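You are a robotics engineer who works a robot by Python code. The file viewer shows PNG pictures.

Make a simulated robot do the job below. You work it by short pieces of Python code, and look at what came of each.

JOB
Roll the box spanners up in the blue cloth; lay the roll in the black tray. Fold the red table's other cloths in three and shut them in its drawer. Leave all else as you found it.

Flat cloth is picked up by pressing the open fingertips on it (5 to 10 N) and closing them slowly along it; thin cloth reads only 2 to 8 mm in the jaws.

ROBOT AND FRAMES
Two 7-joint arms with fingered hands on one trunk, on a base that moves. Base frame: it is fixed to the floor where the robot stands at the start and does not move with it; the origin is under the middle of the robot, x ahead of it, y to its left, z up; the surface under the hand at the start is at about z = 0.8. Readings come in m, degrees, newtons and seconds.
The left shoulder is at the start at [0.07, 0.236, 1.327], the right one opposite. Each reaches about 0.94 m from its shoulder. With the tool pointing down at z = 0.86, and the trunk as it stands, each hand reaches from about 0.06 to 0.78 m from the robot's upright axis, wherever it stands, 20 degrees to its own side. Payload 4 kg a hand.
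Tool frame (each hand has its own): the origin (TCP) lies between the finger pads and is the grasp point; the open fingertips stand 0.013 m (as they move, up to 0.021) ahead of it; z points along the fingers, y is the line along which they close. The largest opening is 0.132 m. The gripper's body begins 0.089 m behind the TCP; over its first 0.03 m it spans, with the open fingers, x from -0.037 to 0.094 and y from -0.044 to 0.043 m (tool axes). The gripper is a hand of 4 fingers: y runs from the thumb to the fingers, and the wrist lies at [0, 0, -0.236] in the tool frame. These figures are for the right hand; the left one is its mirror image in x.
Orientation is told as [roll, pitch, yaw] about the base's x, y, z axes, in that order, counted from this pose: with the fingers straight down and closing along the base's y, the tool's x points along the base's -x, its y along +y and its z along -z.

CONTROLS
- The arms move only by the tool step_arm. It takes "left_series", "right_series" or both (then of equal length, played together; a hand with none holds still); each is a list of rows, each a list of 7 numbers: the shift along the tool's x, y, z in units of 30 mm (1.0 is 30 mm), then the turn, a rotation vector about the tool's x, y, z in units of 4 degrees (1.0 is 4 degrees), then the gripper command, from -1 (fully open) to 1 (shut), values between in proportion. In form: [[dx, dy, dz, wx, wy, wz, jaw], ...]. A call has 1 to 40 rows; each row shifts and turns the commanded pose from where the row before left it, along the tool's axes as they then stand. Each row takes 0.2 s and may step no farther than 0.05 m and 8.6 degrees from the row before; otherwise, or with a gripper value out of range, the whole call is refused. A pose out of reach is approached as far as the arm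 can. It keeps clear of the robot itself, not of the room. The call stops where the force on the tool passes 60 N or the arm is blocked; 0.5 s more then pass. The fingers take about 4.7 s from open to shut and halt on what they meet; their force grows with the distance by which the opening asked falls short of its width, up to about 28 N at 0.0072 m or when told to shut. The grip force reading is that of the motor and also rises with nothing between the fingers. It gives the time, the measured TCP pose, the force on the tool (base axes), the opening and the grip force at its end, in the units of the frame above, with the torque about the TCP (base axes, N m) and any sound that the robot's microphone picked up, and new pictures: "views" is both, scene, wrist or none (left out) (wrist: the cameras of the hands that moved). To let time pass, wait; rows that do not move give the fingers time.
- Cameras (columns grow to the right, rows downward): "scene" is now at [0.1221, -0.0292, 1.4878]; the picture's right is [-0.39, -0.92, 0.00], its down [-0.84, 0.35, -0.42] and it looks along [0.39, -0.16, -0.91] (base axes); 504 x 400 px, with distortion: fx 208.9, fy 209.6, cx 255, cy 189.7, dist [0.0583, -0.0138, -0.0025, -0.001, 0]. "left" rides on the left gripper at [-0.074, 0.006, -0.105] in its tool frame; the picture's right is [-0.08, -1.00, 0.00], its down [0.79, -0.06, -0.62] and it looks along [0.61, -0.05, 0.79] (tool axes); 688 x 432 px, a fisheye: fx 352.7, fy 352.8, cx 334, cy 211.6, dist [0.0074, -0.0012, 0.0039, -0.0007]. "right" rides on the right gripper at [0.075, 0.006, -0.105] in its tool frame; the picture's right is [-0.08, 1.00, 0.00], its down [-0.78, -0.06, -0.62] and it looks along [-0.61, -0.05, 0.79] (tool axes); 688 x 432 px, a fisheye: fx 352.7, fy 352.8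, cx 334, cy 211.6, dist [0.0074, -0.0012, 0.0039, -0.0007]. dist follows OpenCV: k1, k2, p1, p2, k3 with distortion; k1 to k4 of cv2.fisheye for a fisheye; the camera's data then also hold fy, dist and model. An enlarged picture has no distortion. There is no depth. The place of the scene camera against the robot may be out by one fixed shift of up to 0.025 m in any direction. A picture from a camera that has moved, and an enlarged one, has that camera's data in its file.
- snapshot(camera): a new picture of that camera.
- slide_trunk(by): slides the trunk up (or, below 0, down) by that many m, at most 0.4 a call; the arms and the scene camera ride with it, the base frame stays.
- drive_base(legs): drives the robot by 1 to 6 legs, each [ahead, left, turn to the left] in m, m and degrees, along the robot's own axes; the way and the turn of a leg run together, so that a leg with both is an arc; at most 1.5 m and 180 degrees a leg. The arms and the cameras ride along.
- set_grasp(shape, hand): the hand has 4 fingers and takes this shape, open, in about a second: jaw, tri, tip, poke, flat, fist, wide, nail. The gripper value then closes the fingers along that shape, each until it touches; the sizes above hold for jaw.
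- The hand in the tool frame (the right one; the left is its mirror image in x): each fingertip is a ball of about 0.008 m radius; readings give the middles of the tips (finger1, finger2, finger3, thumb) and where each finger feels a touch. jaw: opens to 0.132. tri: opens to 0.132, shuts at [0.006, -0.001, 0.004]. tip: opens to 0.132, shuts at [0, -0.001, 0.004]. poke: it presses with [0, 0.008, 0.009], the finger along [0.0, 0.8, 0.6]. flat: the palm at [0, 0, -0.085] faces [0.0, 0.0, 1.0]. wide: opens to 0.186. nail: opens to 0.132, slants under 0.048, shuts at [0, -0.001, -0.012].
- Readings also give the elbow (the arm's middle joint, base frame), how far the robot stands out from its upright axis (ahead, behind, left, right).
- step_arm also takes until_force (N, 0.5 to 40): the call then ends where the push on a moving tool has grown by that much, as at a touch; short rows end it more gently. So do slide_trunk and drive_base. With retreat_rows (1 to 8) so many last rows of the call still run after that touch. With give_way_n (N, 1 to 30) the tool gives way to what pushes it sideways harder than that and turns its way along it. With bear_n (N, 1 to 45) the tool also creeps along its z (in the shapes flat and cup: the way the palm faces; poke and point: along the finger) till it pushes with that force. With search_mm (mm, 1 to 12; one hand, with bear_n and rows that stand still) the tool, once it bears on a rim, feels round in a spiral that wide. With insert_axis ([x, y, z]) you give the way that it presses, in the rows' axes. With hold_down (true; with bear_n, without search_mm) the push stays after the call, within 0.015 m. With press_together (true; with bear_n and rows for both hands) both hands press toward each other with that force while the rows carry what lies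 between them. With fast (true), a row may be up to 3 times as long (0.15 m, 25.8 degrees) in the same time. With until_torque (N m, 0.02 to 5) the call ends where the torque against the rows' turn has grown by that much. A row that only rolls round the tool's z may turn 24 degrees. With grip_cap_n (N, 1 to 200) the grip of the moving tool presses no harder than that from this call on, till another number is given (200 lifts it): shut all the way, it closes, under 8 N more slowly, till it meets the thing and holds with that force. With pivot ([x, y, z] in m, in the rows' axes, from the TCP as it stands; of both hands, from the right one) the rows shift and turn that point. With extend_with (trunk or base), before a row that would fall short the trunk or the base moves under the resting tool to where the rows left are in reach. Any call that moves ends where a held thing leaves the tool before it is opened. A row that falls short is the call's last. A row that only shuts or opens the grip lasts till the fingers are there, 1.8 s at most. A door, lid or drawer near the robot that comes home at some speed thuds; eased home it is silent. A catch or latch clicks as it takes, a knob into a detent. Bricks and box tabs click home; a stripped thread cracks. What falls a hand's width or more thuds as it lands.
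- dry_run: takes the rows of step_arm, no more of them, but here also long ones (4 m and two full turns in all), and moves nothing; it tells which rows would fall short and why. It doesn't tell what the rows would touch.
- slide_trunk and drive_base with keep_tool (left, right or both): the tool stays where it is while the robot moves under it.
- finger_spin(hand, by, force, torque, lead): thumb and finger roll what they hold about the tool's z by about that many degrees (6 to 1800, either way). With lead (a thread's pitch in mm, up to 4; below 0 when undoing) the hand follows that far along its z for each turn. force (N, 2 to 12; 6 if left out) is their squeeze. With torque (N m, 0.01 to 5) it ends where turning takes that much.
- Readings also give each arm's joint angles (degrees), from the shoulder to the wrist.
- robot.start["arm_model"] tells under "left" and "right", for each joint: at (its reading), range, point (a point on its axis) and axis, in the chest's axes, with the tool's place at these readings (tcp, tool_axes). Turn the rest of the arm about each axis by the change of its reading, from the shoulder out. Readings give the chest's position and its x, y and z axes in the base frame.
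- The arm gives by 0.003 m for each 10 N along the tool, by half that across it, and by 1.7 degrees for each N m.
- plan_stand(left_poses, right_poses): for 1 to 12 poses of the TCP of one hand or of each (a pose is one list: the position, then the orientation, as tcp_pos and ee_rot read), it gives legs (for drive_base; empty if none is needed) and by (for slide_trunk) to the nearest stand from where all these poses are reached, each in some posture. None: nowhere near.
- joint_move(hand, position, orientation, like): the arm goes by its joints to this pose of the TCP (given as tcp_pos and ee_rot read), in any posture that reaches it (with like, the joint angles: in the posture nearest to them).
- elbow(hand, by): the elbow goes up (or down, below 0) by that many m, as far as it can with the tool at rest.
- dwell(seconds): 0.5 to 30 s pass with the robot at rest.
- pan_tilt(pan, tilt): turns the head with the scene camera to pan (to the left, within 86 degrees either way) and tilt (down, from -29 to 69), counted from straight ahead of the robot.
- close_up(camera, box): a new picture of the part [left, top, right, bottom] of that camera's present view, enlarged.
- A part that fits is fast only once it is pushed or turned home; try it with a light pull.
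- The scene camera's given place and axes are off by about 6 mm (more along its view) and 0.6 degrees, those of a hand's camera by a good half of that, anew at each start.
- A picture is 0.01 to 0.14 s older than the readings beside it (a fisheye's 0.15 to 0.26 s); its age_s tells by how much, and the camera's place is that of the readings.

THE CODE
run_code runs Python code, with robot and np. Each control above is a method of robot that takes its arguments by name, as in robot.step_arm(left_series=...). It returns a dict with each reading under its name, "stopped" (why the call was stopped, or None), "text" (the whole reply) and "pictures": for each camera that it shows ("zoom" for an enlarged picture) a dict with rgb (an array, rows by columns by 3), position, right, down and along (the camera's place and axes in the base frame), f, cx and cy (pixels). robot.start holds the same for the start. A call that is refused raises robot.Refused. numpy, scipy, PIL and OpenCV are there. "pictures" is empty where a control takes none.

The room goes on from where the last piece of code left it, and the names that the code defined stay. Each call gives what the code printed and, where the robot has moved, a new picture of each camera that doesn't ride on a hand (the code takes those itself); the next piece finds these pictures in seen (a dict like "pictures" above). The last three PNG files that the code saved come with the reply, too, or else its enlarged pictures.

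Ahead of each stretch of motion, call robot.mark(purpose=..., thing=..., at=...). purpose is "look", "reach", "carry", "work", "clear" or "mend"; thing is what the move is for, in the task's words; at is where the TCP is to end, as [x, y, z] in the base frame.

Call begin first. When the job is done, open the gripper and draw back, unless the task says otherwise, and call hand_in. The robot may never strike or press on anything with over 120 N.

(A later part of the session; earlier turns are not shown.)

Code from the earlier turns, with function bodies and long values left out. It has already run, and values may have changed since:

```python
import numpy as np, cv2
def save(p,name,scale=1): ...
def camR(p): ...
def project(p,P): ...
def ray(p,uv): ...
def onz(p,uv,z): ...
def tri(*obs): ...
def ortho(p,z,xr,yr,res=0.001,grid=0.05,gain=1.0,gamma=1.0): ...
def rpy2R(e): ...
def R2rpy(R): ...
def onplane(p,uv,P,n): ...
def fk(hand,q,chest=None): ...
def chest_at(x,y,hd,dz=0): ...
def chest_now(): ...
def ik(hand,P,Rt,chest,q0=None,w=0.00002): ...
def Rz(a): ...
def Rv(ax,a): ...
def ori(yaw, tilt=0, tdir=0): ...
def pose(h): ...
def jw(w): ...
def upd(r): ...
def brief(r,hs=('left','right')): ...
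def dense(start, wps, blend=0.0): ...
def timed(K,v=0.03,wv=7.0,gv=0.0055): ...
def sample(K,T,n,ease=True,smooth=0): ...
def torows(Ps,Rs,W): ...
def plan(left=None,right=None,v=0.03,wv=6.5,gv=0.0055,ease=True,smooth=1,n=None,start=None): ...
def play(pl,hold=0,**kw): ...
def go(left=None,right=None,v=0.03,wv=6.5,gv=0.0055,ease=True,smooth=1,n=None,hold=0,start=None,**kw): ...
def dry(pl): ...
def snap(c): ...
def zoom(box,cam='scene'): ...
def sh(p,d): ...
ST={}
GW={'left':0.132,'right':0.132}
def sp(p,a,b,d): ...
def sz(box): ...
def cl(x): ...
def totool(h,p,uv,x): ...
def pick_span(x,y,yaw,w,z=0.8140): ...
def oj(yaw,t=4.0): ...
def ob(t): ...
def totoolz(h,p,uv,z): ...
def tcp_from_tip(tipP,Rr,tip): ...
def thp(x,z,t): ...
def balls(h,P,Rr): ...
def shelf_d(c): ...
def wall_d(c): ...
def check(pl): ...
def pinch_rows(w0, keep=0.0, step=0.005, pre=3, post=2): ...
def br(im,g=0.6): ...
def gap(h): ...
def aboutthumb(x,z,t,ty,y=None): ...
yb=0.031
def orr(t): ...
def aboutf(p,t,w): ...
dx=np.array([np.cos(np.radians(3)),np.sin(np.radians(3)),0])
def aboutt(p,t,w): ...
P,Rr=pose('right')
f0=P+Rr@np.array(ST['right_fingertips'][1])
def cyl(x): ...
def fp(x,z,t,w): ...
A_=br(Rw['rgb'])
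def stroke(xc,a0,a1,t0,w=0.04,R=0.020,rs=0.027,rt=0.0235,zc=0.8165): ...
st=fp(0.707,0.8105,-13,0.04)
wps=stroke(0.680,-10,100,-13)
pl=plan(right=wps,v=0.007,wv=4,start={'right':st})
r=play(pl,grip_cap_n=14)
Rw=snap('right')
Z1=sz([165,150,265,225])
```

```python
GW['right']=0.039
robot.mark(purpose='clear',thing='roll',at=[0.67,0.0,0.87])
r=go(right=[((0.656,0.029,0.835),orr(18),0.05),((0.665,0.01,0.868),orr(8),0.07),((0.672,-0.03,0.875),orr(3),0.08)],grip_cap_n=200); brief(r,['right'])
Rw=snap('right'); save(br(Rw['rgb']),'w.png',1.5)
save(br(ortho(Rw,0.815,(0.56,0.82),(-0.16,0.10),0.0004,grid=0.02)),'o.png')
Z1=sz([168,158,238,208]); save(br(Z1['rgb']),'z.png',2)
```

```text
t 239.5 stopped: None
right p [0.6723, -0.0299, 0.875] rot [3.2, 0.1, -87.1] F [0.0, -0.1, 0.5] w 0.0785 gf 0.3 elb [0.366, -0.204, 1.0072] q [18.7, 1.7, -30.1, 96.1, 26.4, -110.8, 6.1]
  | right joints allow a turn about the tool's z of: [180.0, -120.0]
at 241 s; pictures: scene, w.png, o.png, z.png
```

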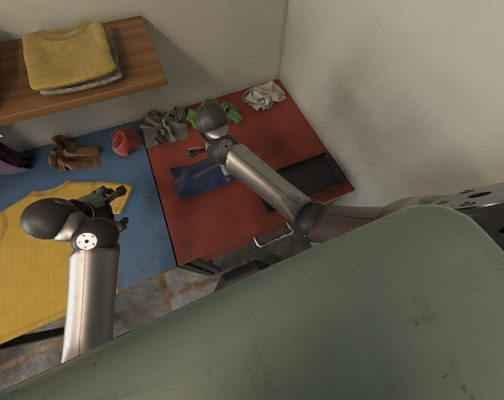

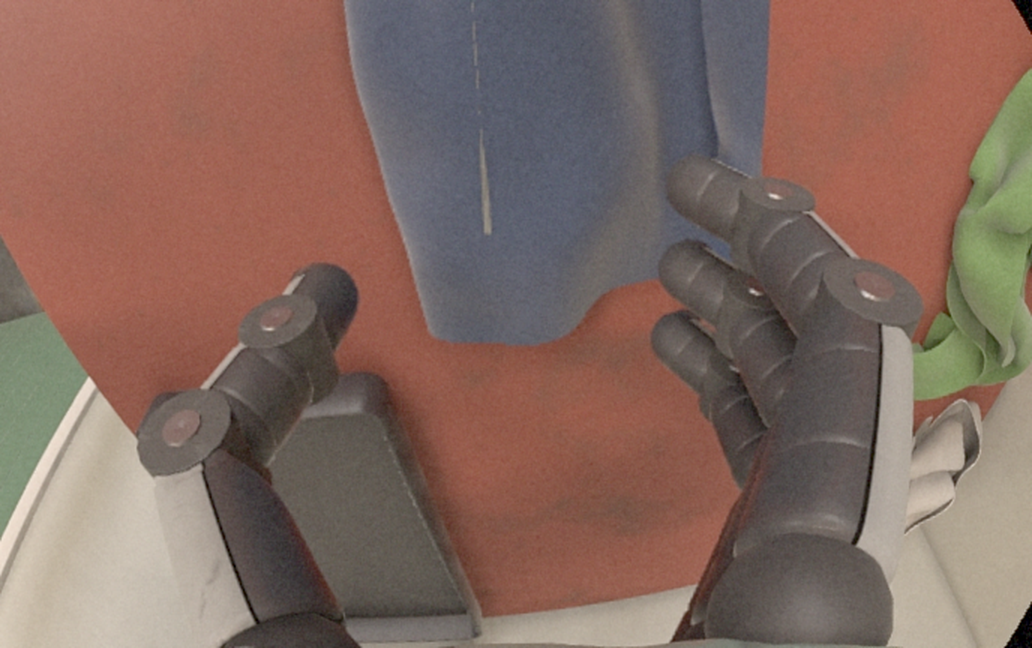

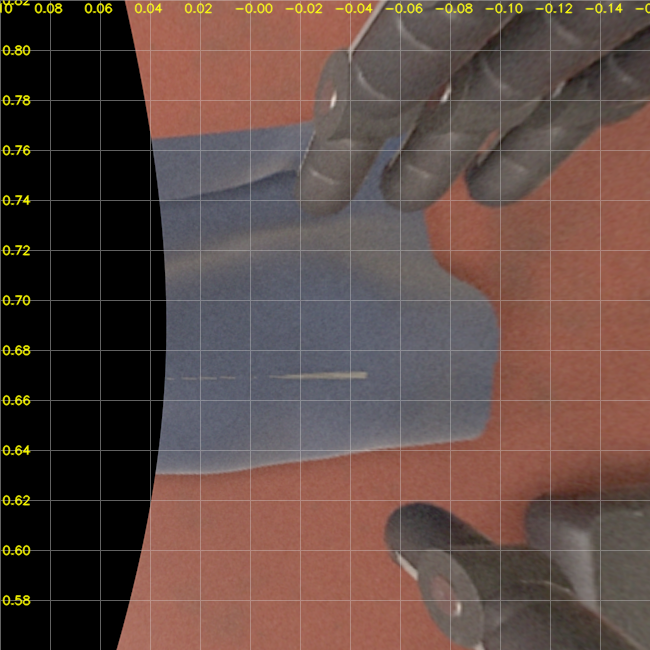

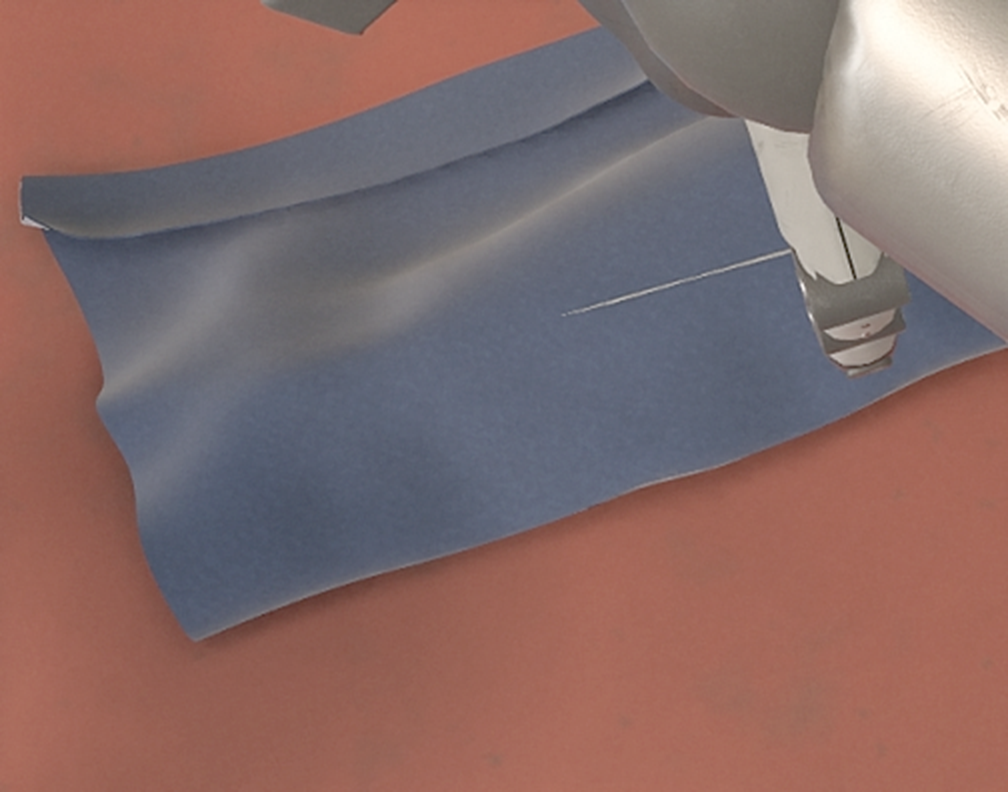

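```python
Z1=sz([160,140,270,220]); save(br(ortho(Z1,0.803,(0.58,0.84),(-0.14,0.2),0.0004,grid=0.02)),'z.png')
save(br(ortho(Rw,0.803,(0.58,0.84),(-0.16,0.10),0.0004,grid=0.02)),'o.png')
```

```text
at 243 s; pictures: z.png, o.png
```

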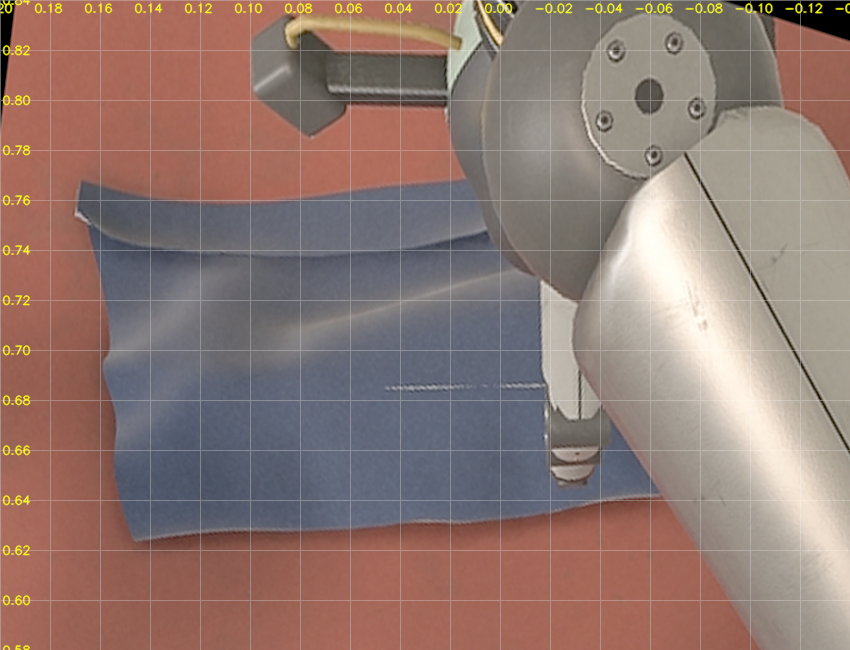

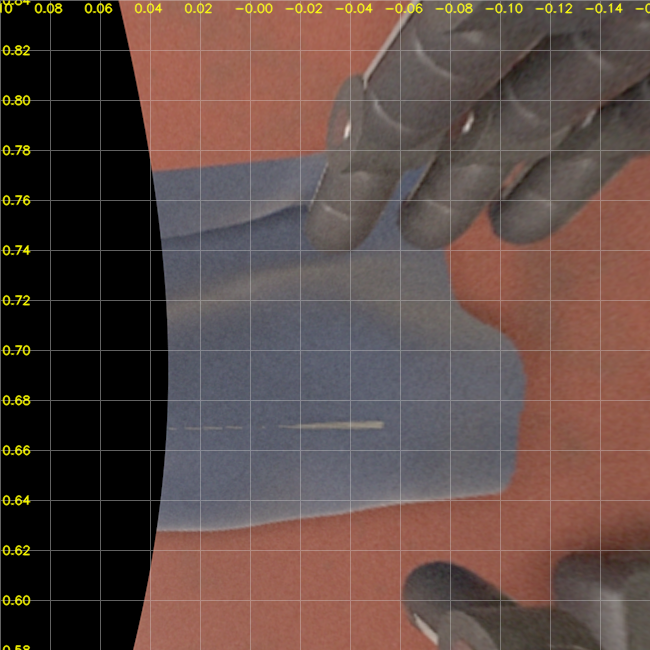

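```python
robot.mark(purpose='mend',thing='blue cloth, loose end',at=[0.767,-0.055,0.813])
pl=plan(left=[((0.68,0.22,0.875),ori(-74,16,5),0.04),((0.742,0.146,0.845),ori(-77,7,5),0.028),((0.746,0.143,0.828),ori(-77,2,5),0.028)],
        right=[((0.74,-0.05,0.868),ori(-80,4,5),0.045),((0.765,-0.056,0.845),ori(-77,2,5),0.028),((0.767,-0.056,0.83),ori(-77,1,5),0.028)])
assert min(check(pl))>0.004; r=play(pl,grip_cap_n=16); brief(r)
Lw=snap('left');Rw=snap('right')
a=ortho(Lw,0.802,(0.66,0.84),(0.05,0.23),0.0004,grid=0.02); b=ortho(Rw,0.802,(0.66,0.84),(-0.14,0.04),0.0004,grid=0.02); save(br(np.hstack([a,b])),'o.png')
save(br(np.hstack([Lw['rgb'],Rw['rgb']])),'w.png',1.3)
```

```text
rows 12 clear: shelf 0.026 wall 0.255 hands 0.010
t 245.7 stopped: None
left p [0.7454, 0.1421, 0.8294] rot [1.9, -0.3, -76.9] F [0.2, 0.0, -0.9] w 0.027 gf 0.0 elb [0.3981, 0.202, 1.0531] q [31.9, -8.4, -23.7, 64.6, 44.3, -96.9, -11.6]
right p [0.7665, -0.0558, 0.8296] rot [0.8, -0.2, -76.9] F [0.3, -0.2, 0.4] w 0.0277 gf 0.1 elb [0.4199, -0.1641, 1.0409] q [29.1, -5.3, -15.7, 69.9, 18.0, -98.7, -9.5]
  | left joints allow a turn about the tool's z of: [270.0, -70.0]
  | right joints allow a turn about the tool's z of: [240.0, -250.0]
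at 246 s; pictures: scene, o.png, w.png
```

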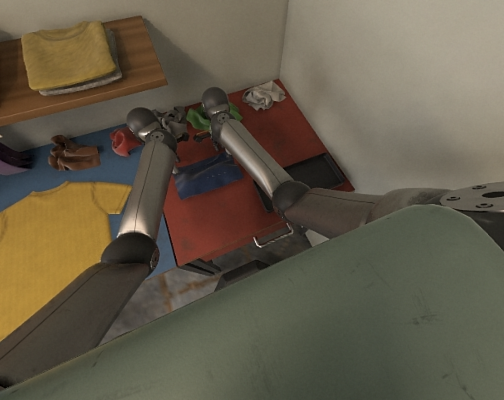

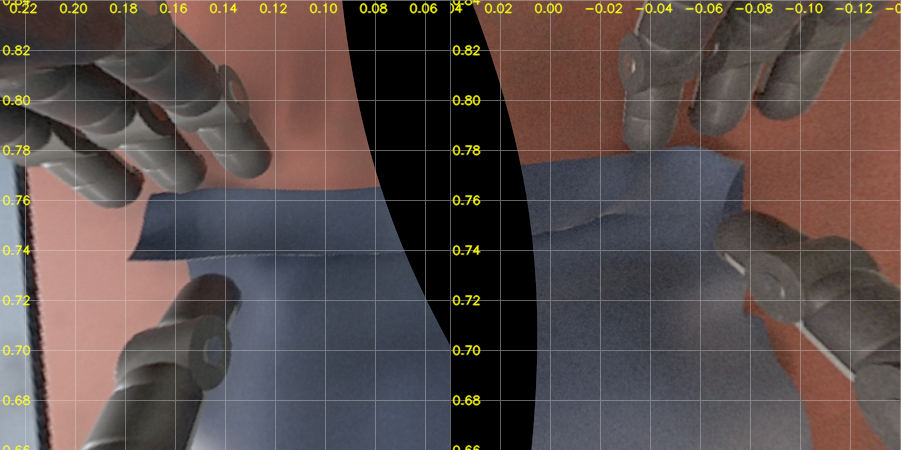

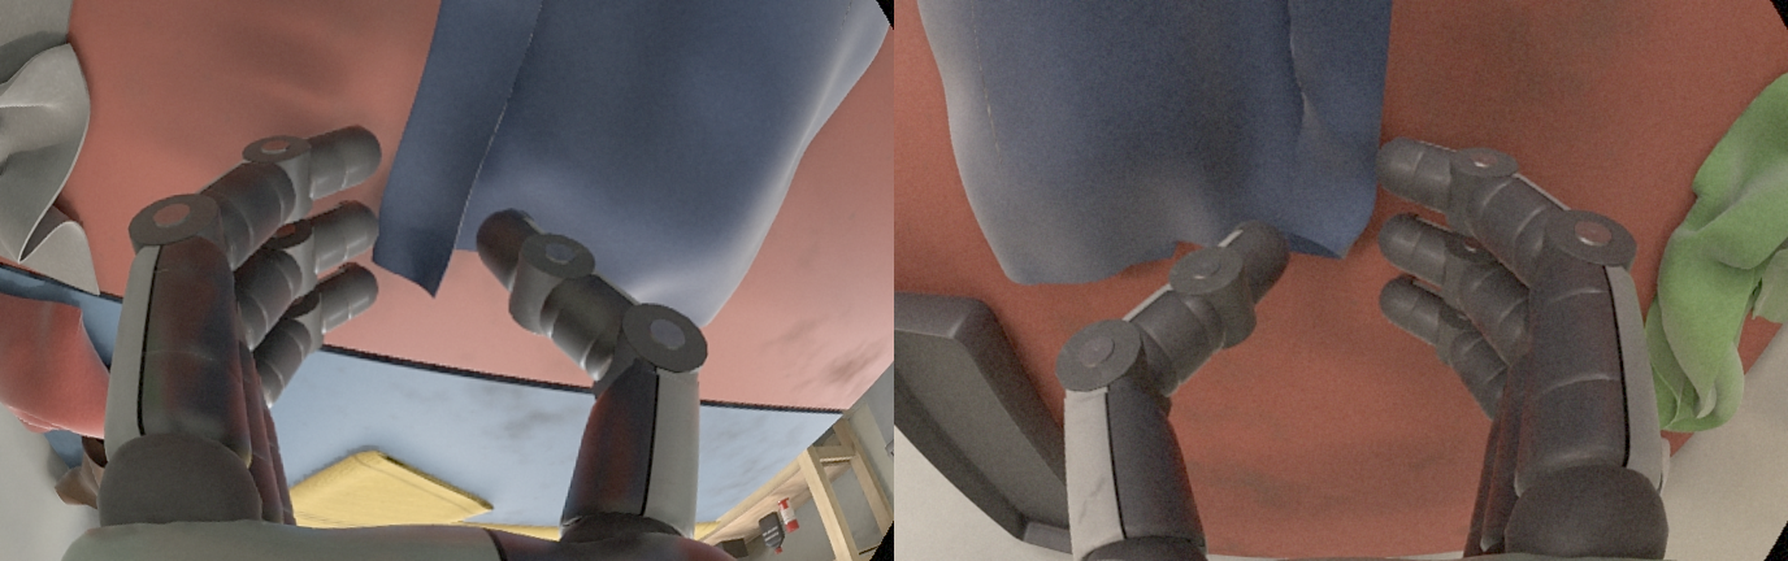

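```python
pl=plan(left=[((0.743,0.140,0.8145),ori(-77),0.030)],right=[((0.762,-0.054,0.815),ori(-77),0.030)],n=4)
assert min(check(pl))>0.003; r=play(pl)
rows=pinch_rows(0.030,0,step=0.004,pre=5,post=1)
r=upd(robot.step_arm(left_series=rows,right_series=rows,bear_n=6,grip_cap_n=16)); GW.update(left=0,right=0); brief(r); print(gap('left'),gap('right'))
a=zoom([240,70,460,290],'left'); b=zoom([230,70,450,290],'right'); save(br(np.hstack([a['rgb'],b['rgb']])),'w.png',1.1)
```

```text
rows 4 clear: shelf 0.025 wall 0.255 hands 0.006
t 252.0 stopped: None
left p [0.745, 0.1401, 0.8103] rot [0.4, 0.0, -77.0] F [-0.1, 0.0, 5.4] w 0.0058 gf 15.7 elb [0.4011, 0.193, 1.0571] q [32.5, -10.3, -20.8, 59.5, 42.3, -93.9, -11.5]
right p [0.7622, -0.0544, 0.8127] rot [0.4, 0.1, -76.9] F [-0.9, -1.3, 7.0] w 0.0047 gf 16.5 elb [0.417, -0.161, 1.0399] q [28.7, -6.0, -14.9, 67.4, 17.7, -96.4, -9.6]
  | left_mean force: [0.02, 0.36, 5.4]
  | left_touch: [-, [0.0008, 0.0111, 0.0138], -, -]
  | right_mean force: [0.24, -0.54, 5.52]
  | right_touch: [-, [0.0, 0.0103, 0.0147], -, -]
  | left joints allow a turn about the tool's z of: [340.0, -40.0]
  | right joints allow a turn about the tool's z of: [140.0, -270.0]
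0.0183 0.0186
at 252 s; pictures: scene, w.png
```

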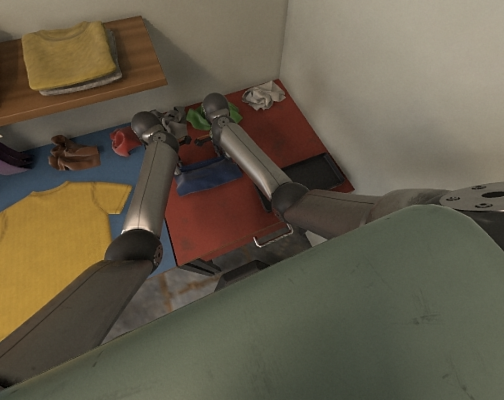

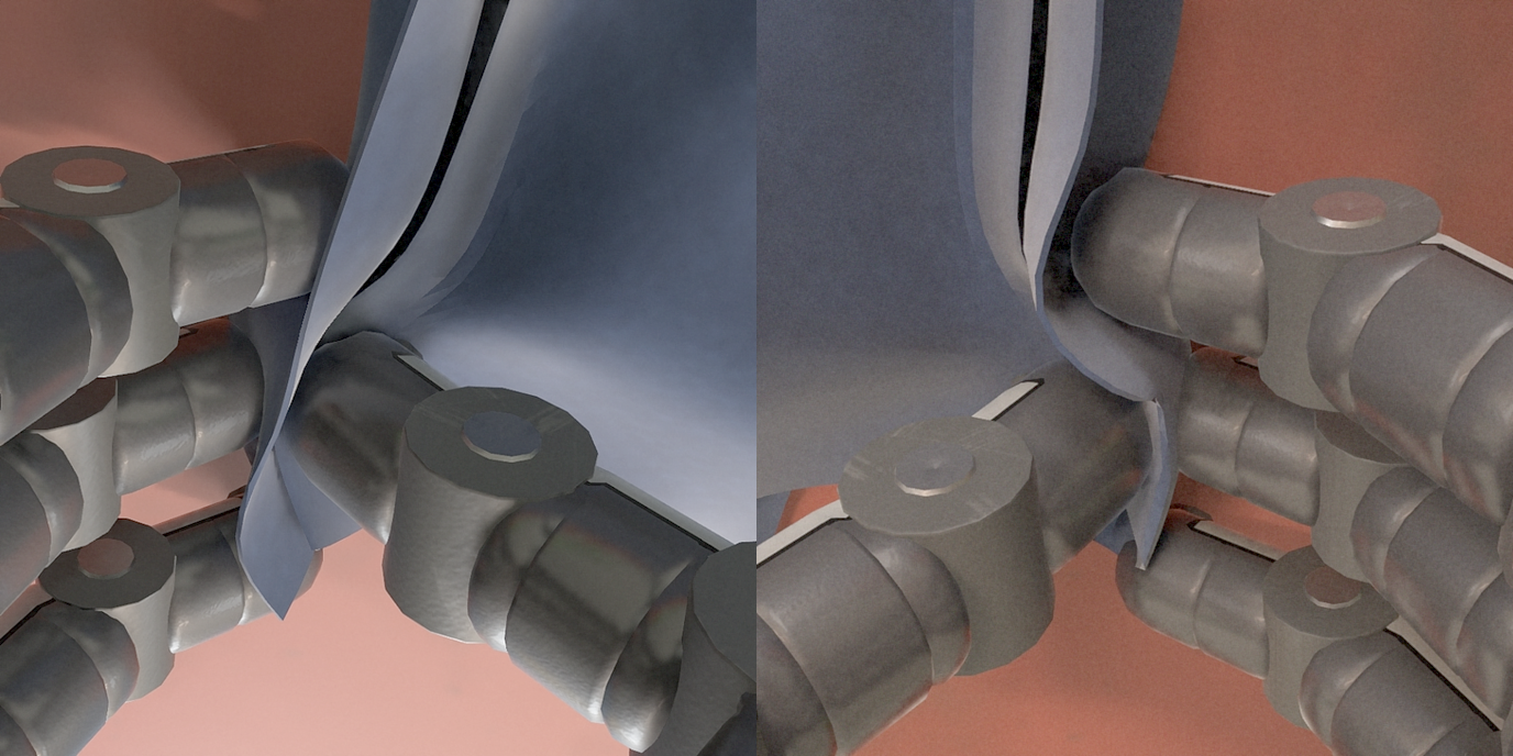

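```python
Lp=[((0.735,0.139,0.84),ori(-76,8,5),0),((0.705,0.136,0.885),ori(-75,15,5),0),((0.655,0.132,0.92),ori(-74,20,5),0),((0.595,0.127,0.922),ori(-74,22,5),0),((0.535,0.122,0.885),ori(-74,22,5),0)]
Rp=[((p[0]+0.016,p[1]-0.194,p[2]+0.002),R_,0) for p,R_,_ in Lp]
pl=plan(left=Lp,right=Rp,v=0.018,wv=4); assert min(check(pl))>0.003; r=play(pl); brief(r); print(gap('left'),gap('right'))
Lw=snap('left');Rw=snap('right'); save(br(np.hstack([Lw['rgb'],Rw['rgb']])),'w.png',1.3)
Z1=sz([160,140,270,230]); save(br(Z1['rgb']),'z.png',2)
```

```text
rows 18 clear: shelf 0.034 wall 0.257 hands 0.007
t 258.4 stopped: None
left p [0.5345, 0.1233, 0.883] rot [21.2, -4.1, -74.9] F [-0.9, -1.1, -0.7] w 0.0004 gf 16.2 elb [0.3, 0.4111, 1.041] q [22.2, 31.0, -74.9, 126.4, 52.9, -100.3, 35.2]
right p [0.5518, -0.0712, 0.8852] rot [21.2, -3.8, -75.1] F [0.0, 0.2, 0.8] w 0.0032 gf 16.2 elb [0.2661, -0.36, 1.0089] q [0.4, 27.5, -45.7, 130.4, 20.4, -96.7, 21.0]
  | left joints allow a turn about the tool's z of: [230.0, -140.0]
  | right joints allow a turn about the tool's z of: [170.0, -220.0]
0.0177 0.017
at 259 s; pictures: scene, w.png, z.png
```

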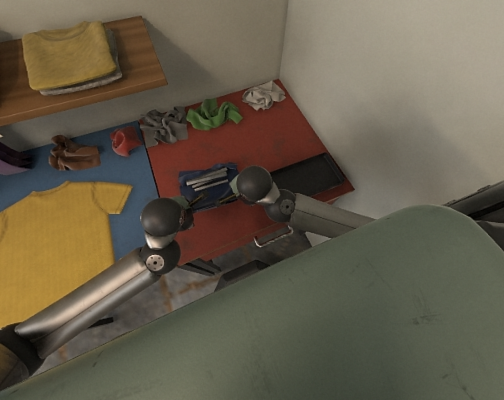

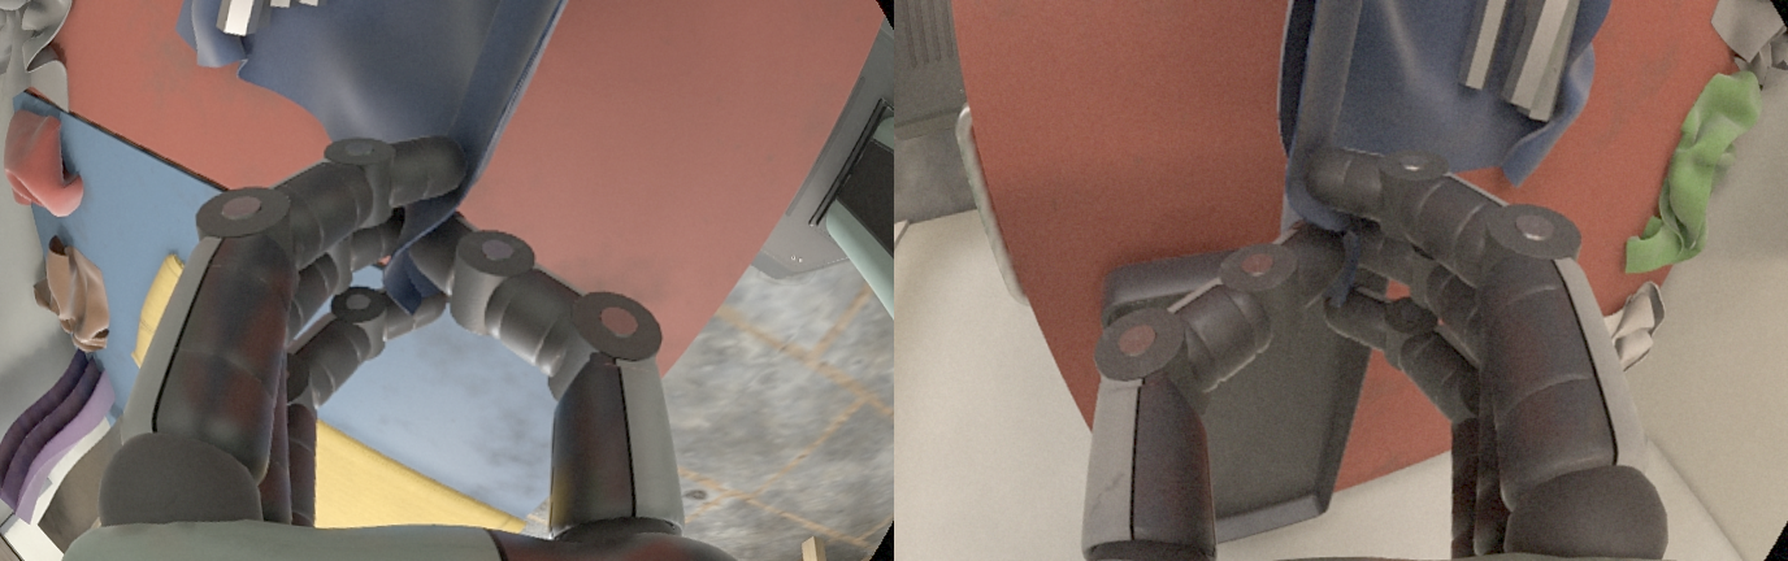

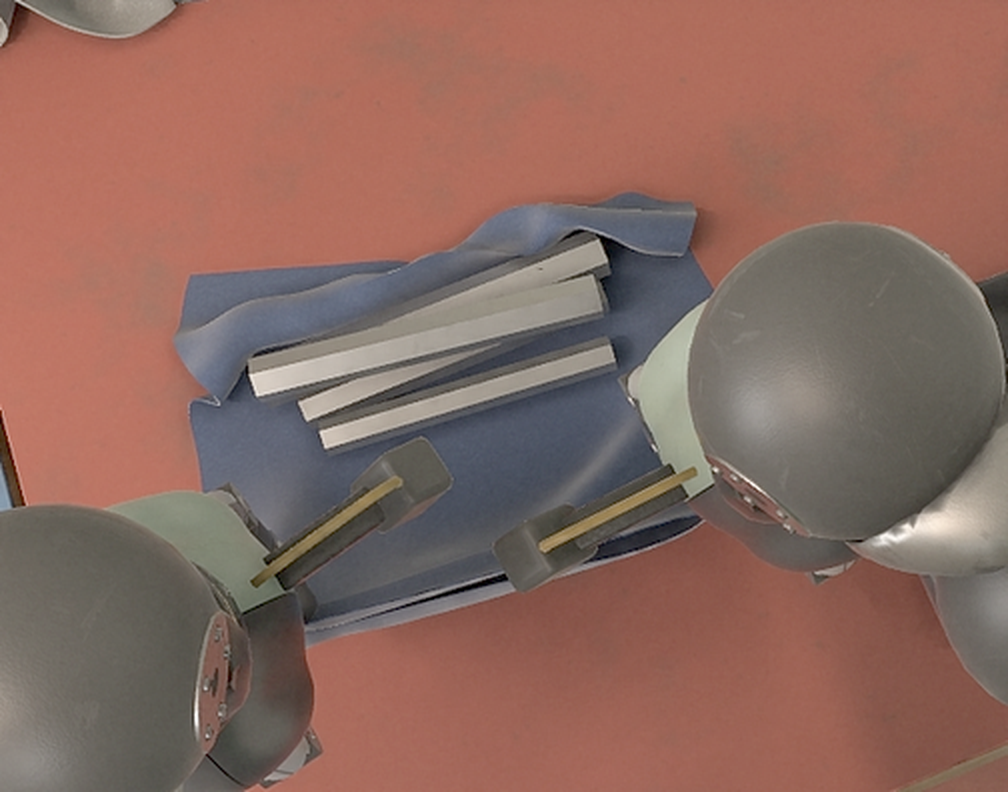

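```python
Lp=[((0.505,0.119,0.85),ori(-74,18,5),0),((0.488,0.117,0.82),ori(-74,12,5),0)]
Rp=[((p[0]+0.016,p[1]-0.193,p[2]+0.001),R_,0) for p,R_,_ in Lp]
pl=plan(left=Lp,right=Rp,v=0.015,wv=4); assert min(check(pl))>0.003; r=play(pl); brief(r)
P1,_=pose('left');P2,_=pose('right')
pl=plan(left=[(P1+[-0.002,0,0.003],None,0.024)],right=[(P2+[-0.002,0,0.003],None,0.024)],n=4,ease=False); r=play(pl,grip_cap_n=200)
pl=plan(left=[(P1+[-0.002,0,0.035],None,0.03),((0.60,0.14,0.885),ori(-75,16,5),0.034),((0.675,0.145,0.87),ori(-77,8,5),0.036)],
        right=[(P2+[-0.002,0,0.035],None,0.03),((0.62,-0.065,0.885),ori(-75,16,5),0.034),((0.71,-0.065,0.87),ori(-77,8,5),0.036)])
assert min(check(pl))>0.003; r=play(pl); brief(r)
Lw=snap('left');Rw=snap('right'); save(br(np.hstack([Lw['rgb'],Rw['rgb']])),'w.png',1.3)
Z1=sz([160,145,275,255]); save(br(Z1['rgb']),'z.png',2)
a=ortho(Lw,0.81,(0.60,0.80),(0.03,0.21),0.0004,grid=0.02); b=ortho(Rw,0.81,(0.60,0.80),(-0.14,0.04),0.0004,grid=0.02); save(br(np.hstack([a,b])),'o.png')
```

```text
rows 8 clear: shelf 0.273 wall 0.339 hands 0.011
t 260.8 stopped: None
left p [0.4879, 0.1163, 0.8196] rot [12.0, -2.0, -74.3] F [0.1, -0.9, -0.2] w 0.0 gf 15.9 elb [0.2508, 0.3811, 1.0121] q [11.4, 26.3, -69.7, 119.8, 58.6, -99.3, 24.2]
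right p [0.5033, -0.0768, 0.8218] rot [11.8, -2.8, -74.0] F [-0.1, 0.3, 1.3] w 0.0032 gf 16.2 elb [0.2179, -0.342, 1.0001] q [-7.9, 23.4, -42.6, 124.9, 22.1, -95.3, 14.2]
  | left joints allow a turn about the tool's z of: [260.0, -150.0]
  | right joints allow a turn about the tool's z of: [180.0, -220.0]
rows 11 clear: shelf 0.105 wall 0.324 hands 0.010
t 266.1 stopped: None
left p [0.6751, 0.1456, 0.8687] rot [7.6, -1.3, -77.0] F [-0.5, -0.2, -0.7] w 0.0349 gf 0.1 elb [0.3481, 0.2791, 1.0199] q [23.9, 6.2, -40.6, 92.5, 55.4, -108.5, -7.2]
right p [0.7093, -0.0655, 0.8705] rot [8.0, -0.7, -77.0] F [-0.1, 0.0, 0.6] w 0.0324 gf 0.0 elb [0.3611, -0.2068, 1.005] q [17.4, 1.5, -22.4, 95.6, 21.6, -104.4, -6.9]
  | left joints allow a turn about the tool's z of: [210.0, -190.0]
  | right joints allow a turn about the tool's z of: [210.0, -140.0]
at 266 s; pictures: scene, w.png, z.png, o.png
```

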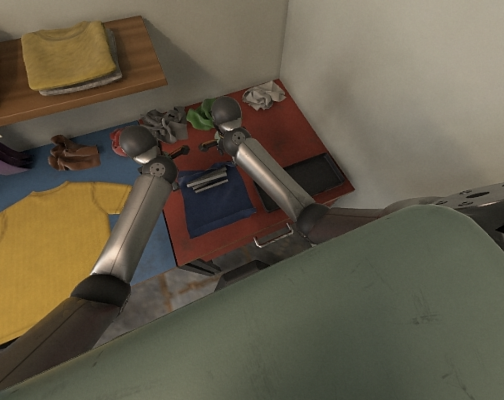

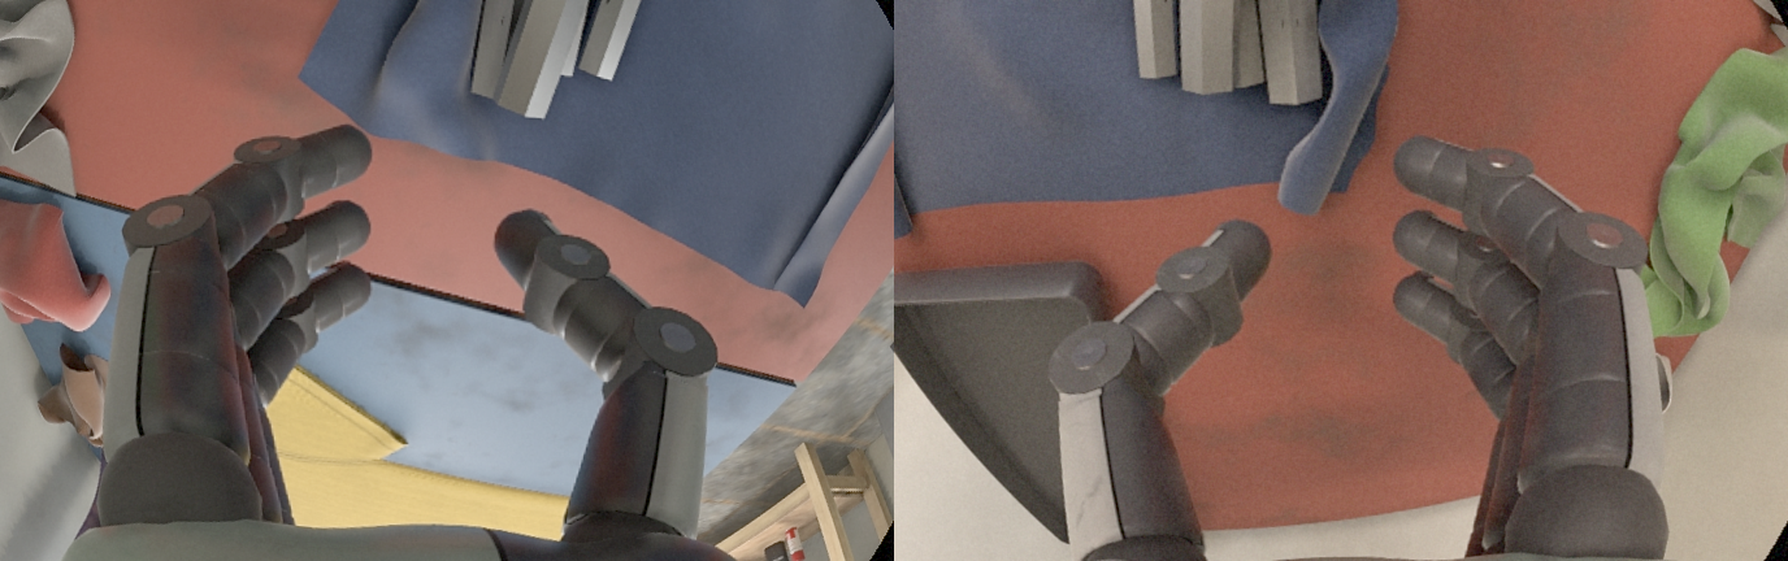

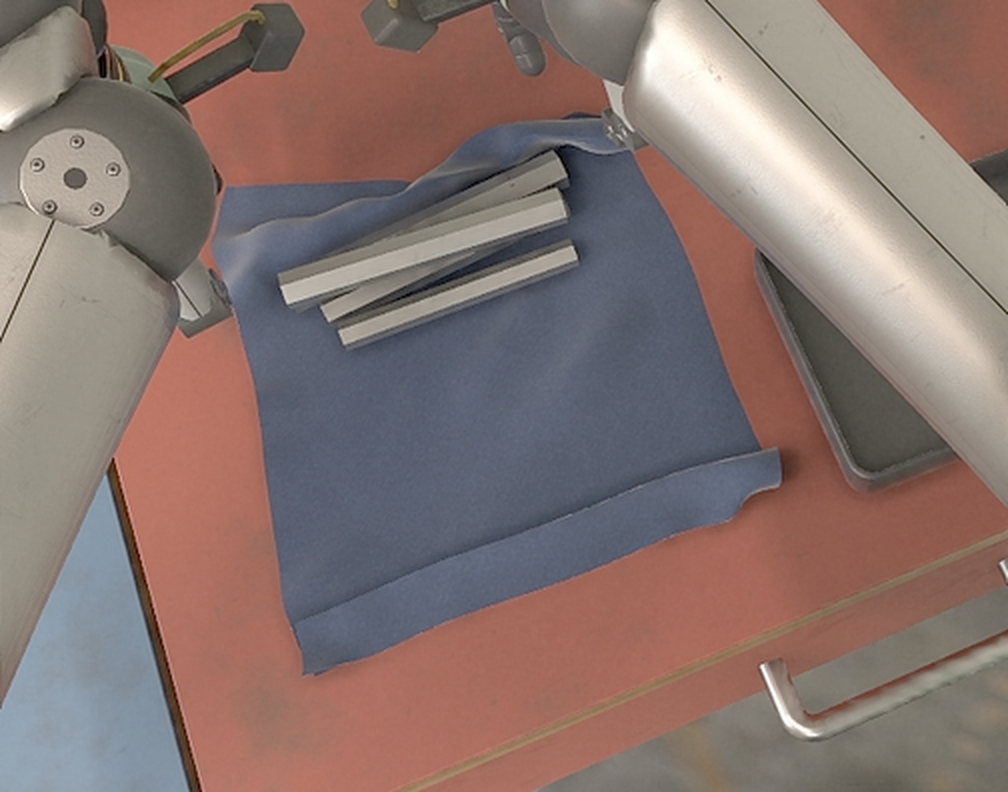

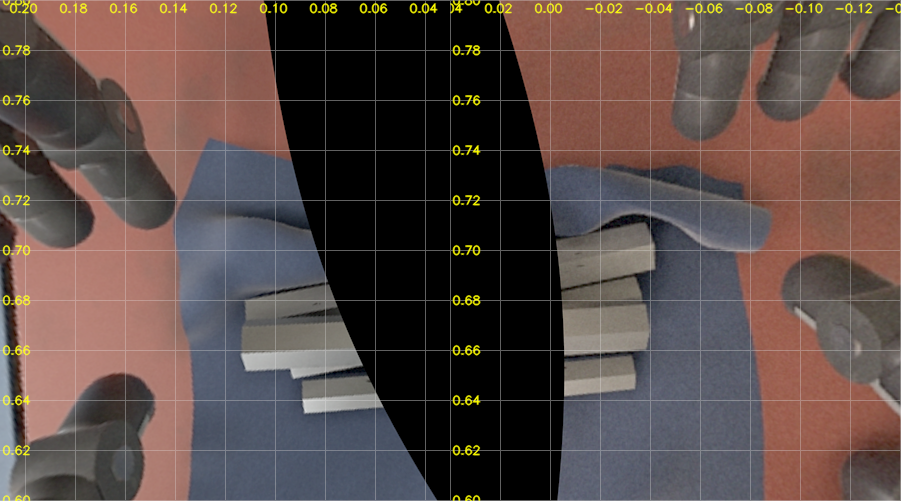

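```python
a=zoom([205,0,405,160],'left'); b=zoom([240,20,440,180],'right'); save(br(np.hstack([a['rgb'],b['rgb']]),0.5),'w.png',1.3)
save(br(ortho(Z1,0.803,(0.44,0.80),(-0.14,0.2),0.0004,grid=0.02)),'z.png')
za=sz([178,225,208,250]); zb=sz([228,203,258,228]); save(br(np.hstack([za['rgb'],zb['rgb']]),0.5),'o.png',1.6)
```

```text
at 266 s; pictures: w.png, z.png, o.png
```

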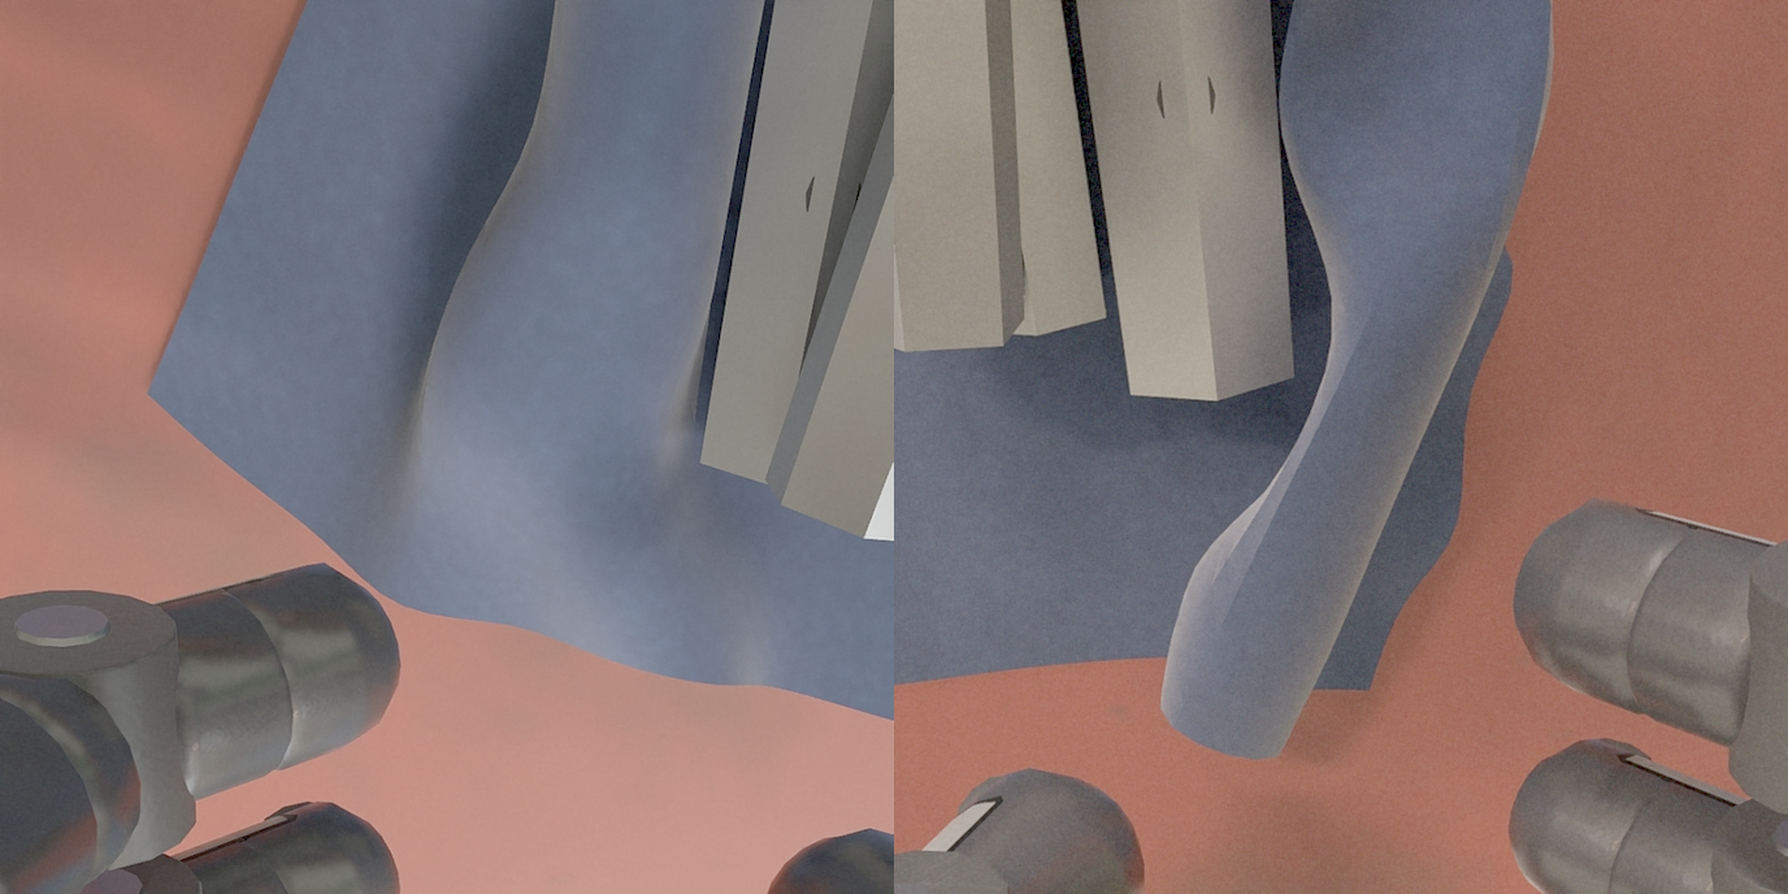

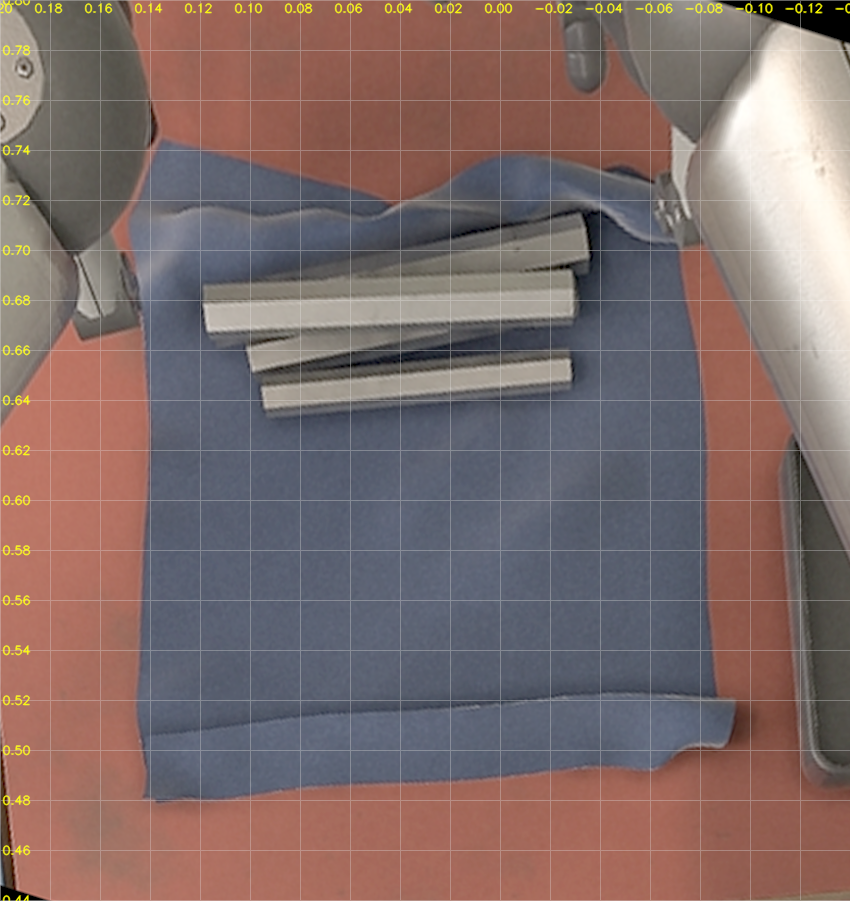

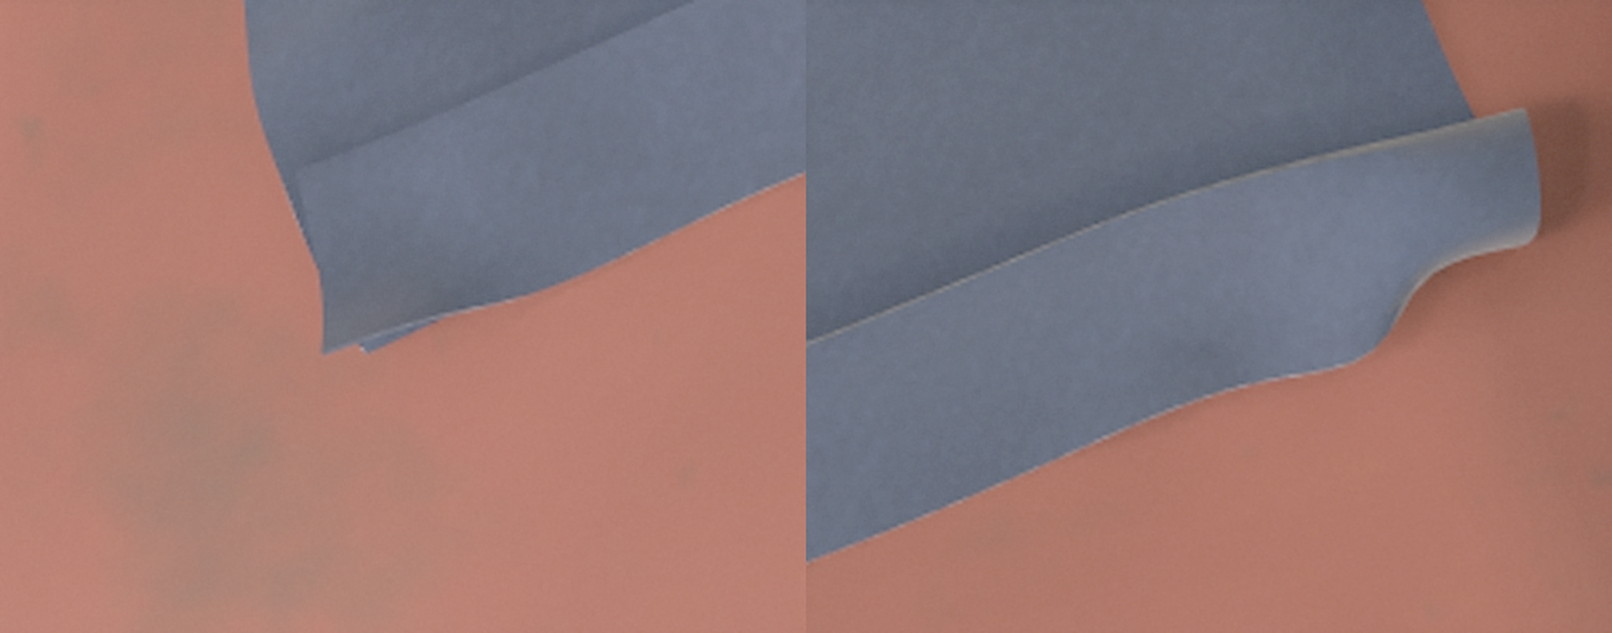

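```python
def thumb_at(p,yaw,t,w,tdir=5):
    R_=ori(yaw,t,tdir); return (tcp_from_tip(p,R_,[0,-(w/2+0.0095),0.003]),R_,w)
def fing_at(p,yaw,t,w,tdir=5):
    R_=ori(yaw,t,tdir); return (tcp_from_tip(p,R_,[0,w/2+0.007,0.005]),R_,w)
robot.mark(purpose='mend',thing='blue cloth, near hem',at=[0.468,-0.066,0.82])
Lp=[thumb_at((0.58,0.122,0.862),-75,10,0.03,15),thumb_at((0.53,0.118,0.83),-75,10,0.03,15),thumb_at((0.527,0.118,0.8115),-75,10,0.03,15)]
Rp=[thumb_at((0.60,-0.07,0.864),-75,10,0.03,15),thumb_at((0.546,-0.069,0.83),-75,10,0.03,15),thumb_at((0.543,-0.069,0.812),-75,10,0.03,15)]
pl=plan(left=Lp,right=Rp); assert min(check(pl))>0.003; r=play(pl); brief(r)
P1,_=pose('left');P2,_=pose('right'); dv=np.array([-0.098,-0.004,0])
pl=plan(left=[(P1+dv,None,None)],right=[(P2+dv,None,None)],v=0.01); print(dry(pl))
rows={h:[[0,0,0,0,0,0,jw(0.03)]]*4+torows(*pl[h]) for h in pl}
r=upd(robot.step_arm(left_series=rows['left'],right_series=rows['right'],bear_n=4)); brief(r)
Lw=snap('left');Rw=snap('right'); save(br(np.hstack([Lw['rgb'],Rw['rgb']])),'w.png',1.3)
Z1=sz([160,170,300,285]); save(br(Z1['rgb']),'z.png',2)
```

```text
rows 8 clear: shelf 0.104 wall 0.325 hands 0.004
t 268.1 stopped: None
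left p [0.5497, 0.1246, 0.819] rot [10.3, 0.1, -75.0] F [-0.6, -0.1, -0.5] w 0.031 gf 0.1 elb [0.2751, 0.34, 1.003] q [13.7, 18.5, -59.7, 109.4, 60.3, -103.1, 10.4]
right p [0.5669, -0.0624, 0.819] rot [9.8, 0.0, -75.3] F [0.3, -0.1, 0.5] w 0.0284 gf 0.0 elb [0.2389, -0.2691, 0.9819] q [-3.7, 10.7, -32.1, 114.9, 23.5, -97.6, 1.0]
  | left joints allow a turn about the tool's z of: [250.0, -170.0]
  | right joints allow a turn about the tool's z of: [200.0, -210.0]
every row is in reach
left fingertips at the last pose, as now bent (base frame): [[0.481, 0.104, 0.818], [0.475, 0.126, 0.817], [0.469, 0.148, 0.818], [0.429, 0.113, 0.812]]
right fingertips at the last pose, as now bent (base frame): [[0.485, -0.038, 0.817], [0.491, -0.061, 0.816], [0.497, -0.083, 0.817], [0.445, -0.073, 0.81]]
t 271.8 stopped: None
left p [0.4566, 0.1193, 0.8189] rot [10.2, -0.3, -75.0] F [5.0, 0.1, 11.7] w 0.0299 gf 0.0 elb [0.2568, 0.398, 1.0211] q [13.5, 29.4, -75.9, 122.8, 57.8, -101.6, 29.7]
right p [0.4717, -0.0662, 0.8182] rot [9.9, 0.1, -75.5] F [4.5, 0.8, 10.1] w 0.0299 gf 0.2 elb [0.1997, -0.3419, 1.002] q [-11.0, 23.2, -44.0, 126.7, 24.3, -95.1, 15.1]
  | left_touch: [-, -, -, [0.0026, -0.0273, 0.0154]]
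  | right_touch: [-, -, -, [0.0, -0.0284, 0.0144]]
  | left joints allow a turn about the tool's z of: [250.0, -150.0]
  | right joints allow a turn about the tool's z of: [180.0, -230.0]
at 273 s; pictures: scene, w.png, z.png
```

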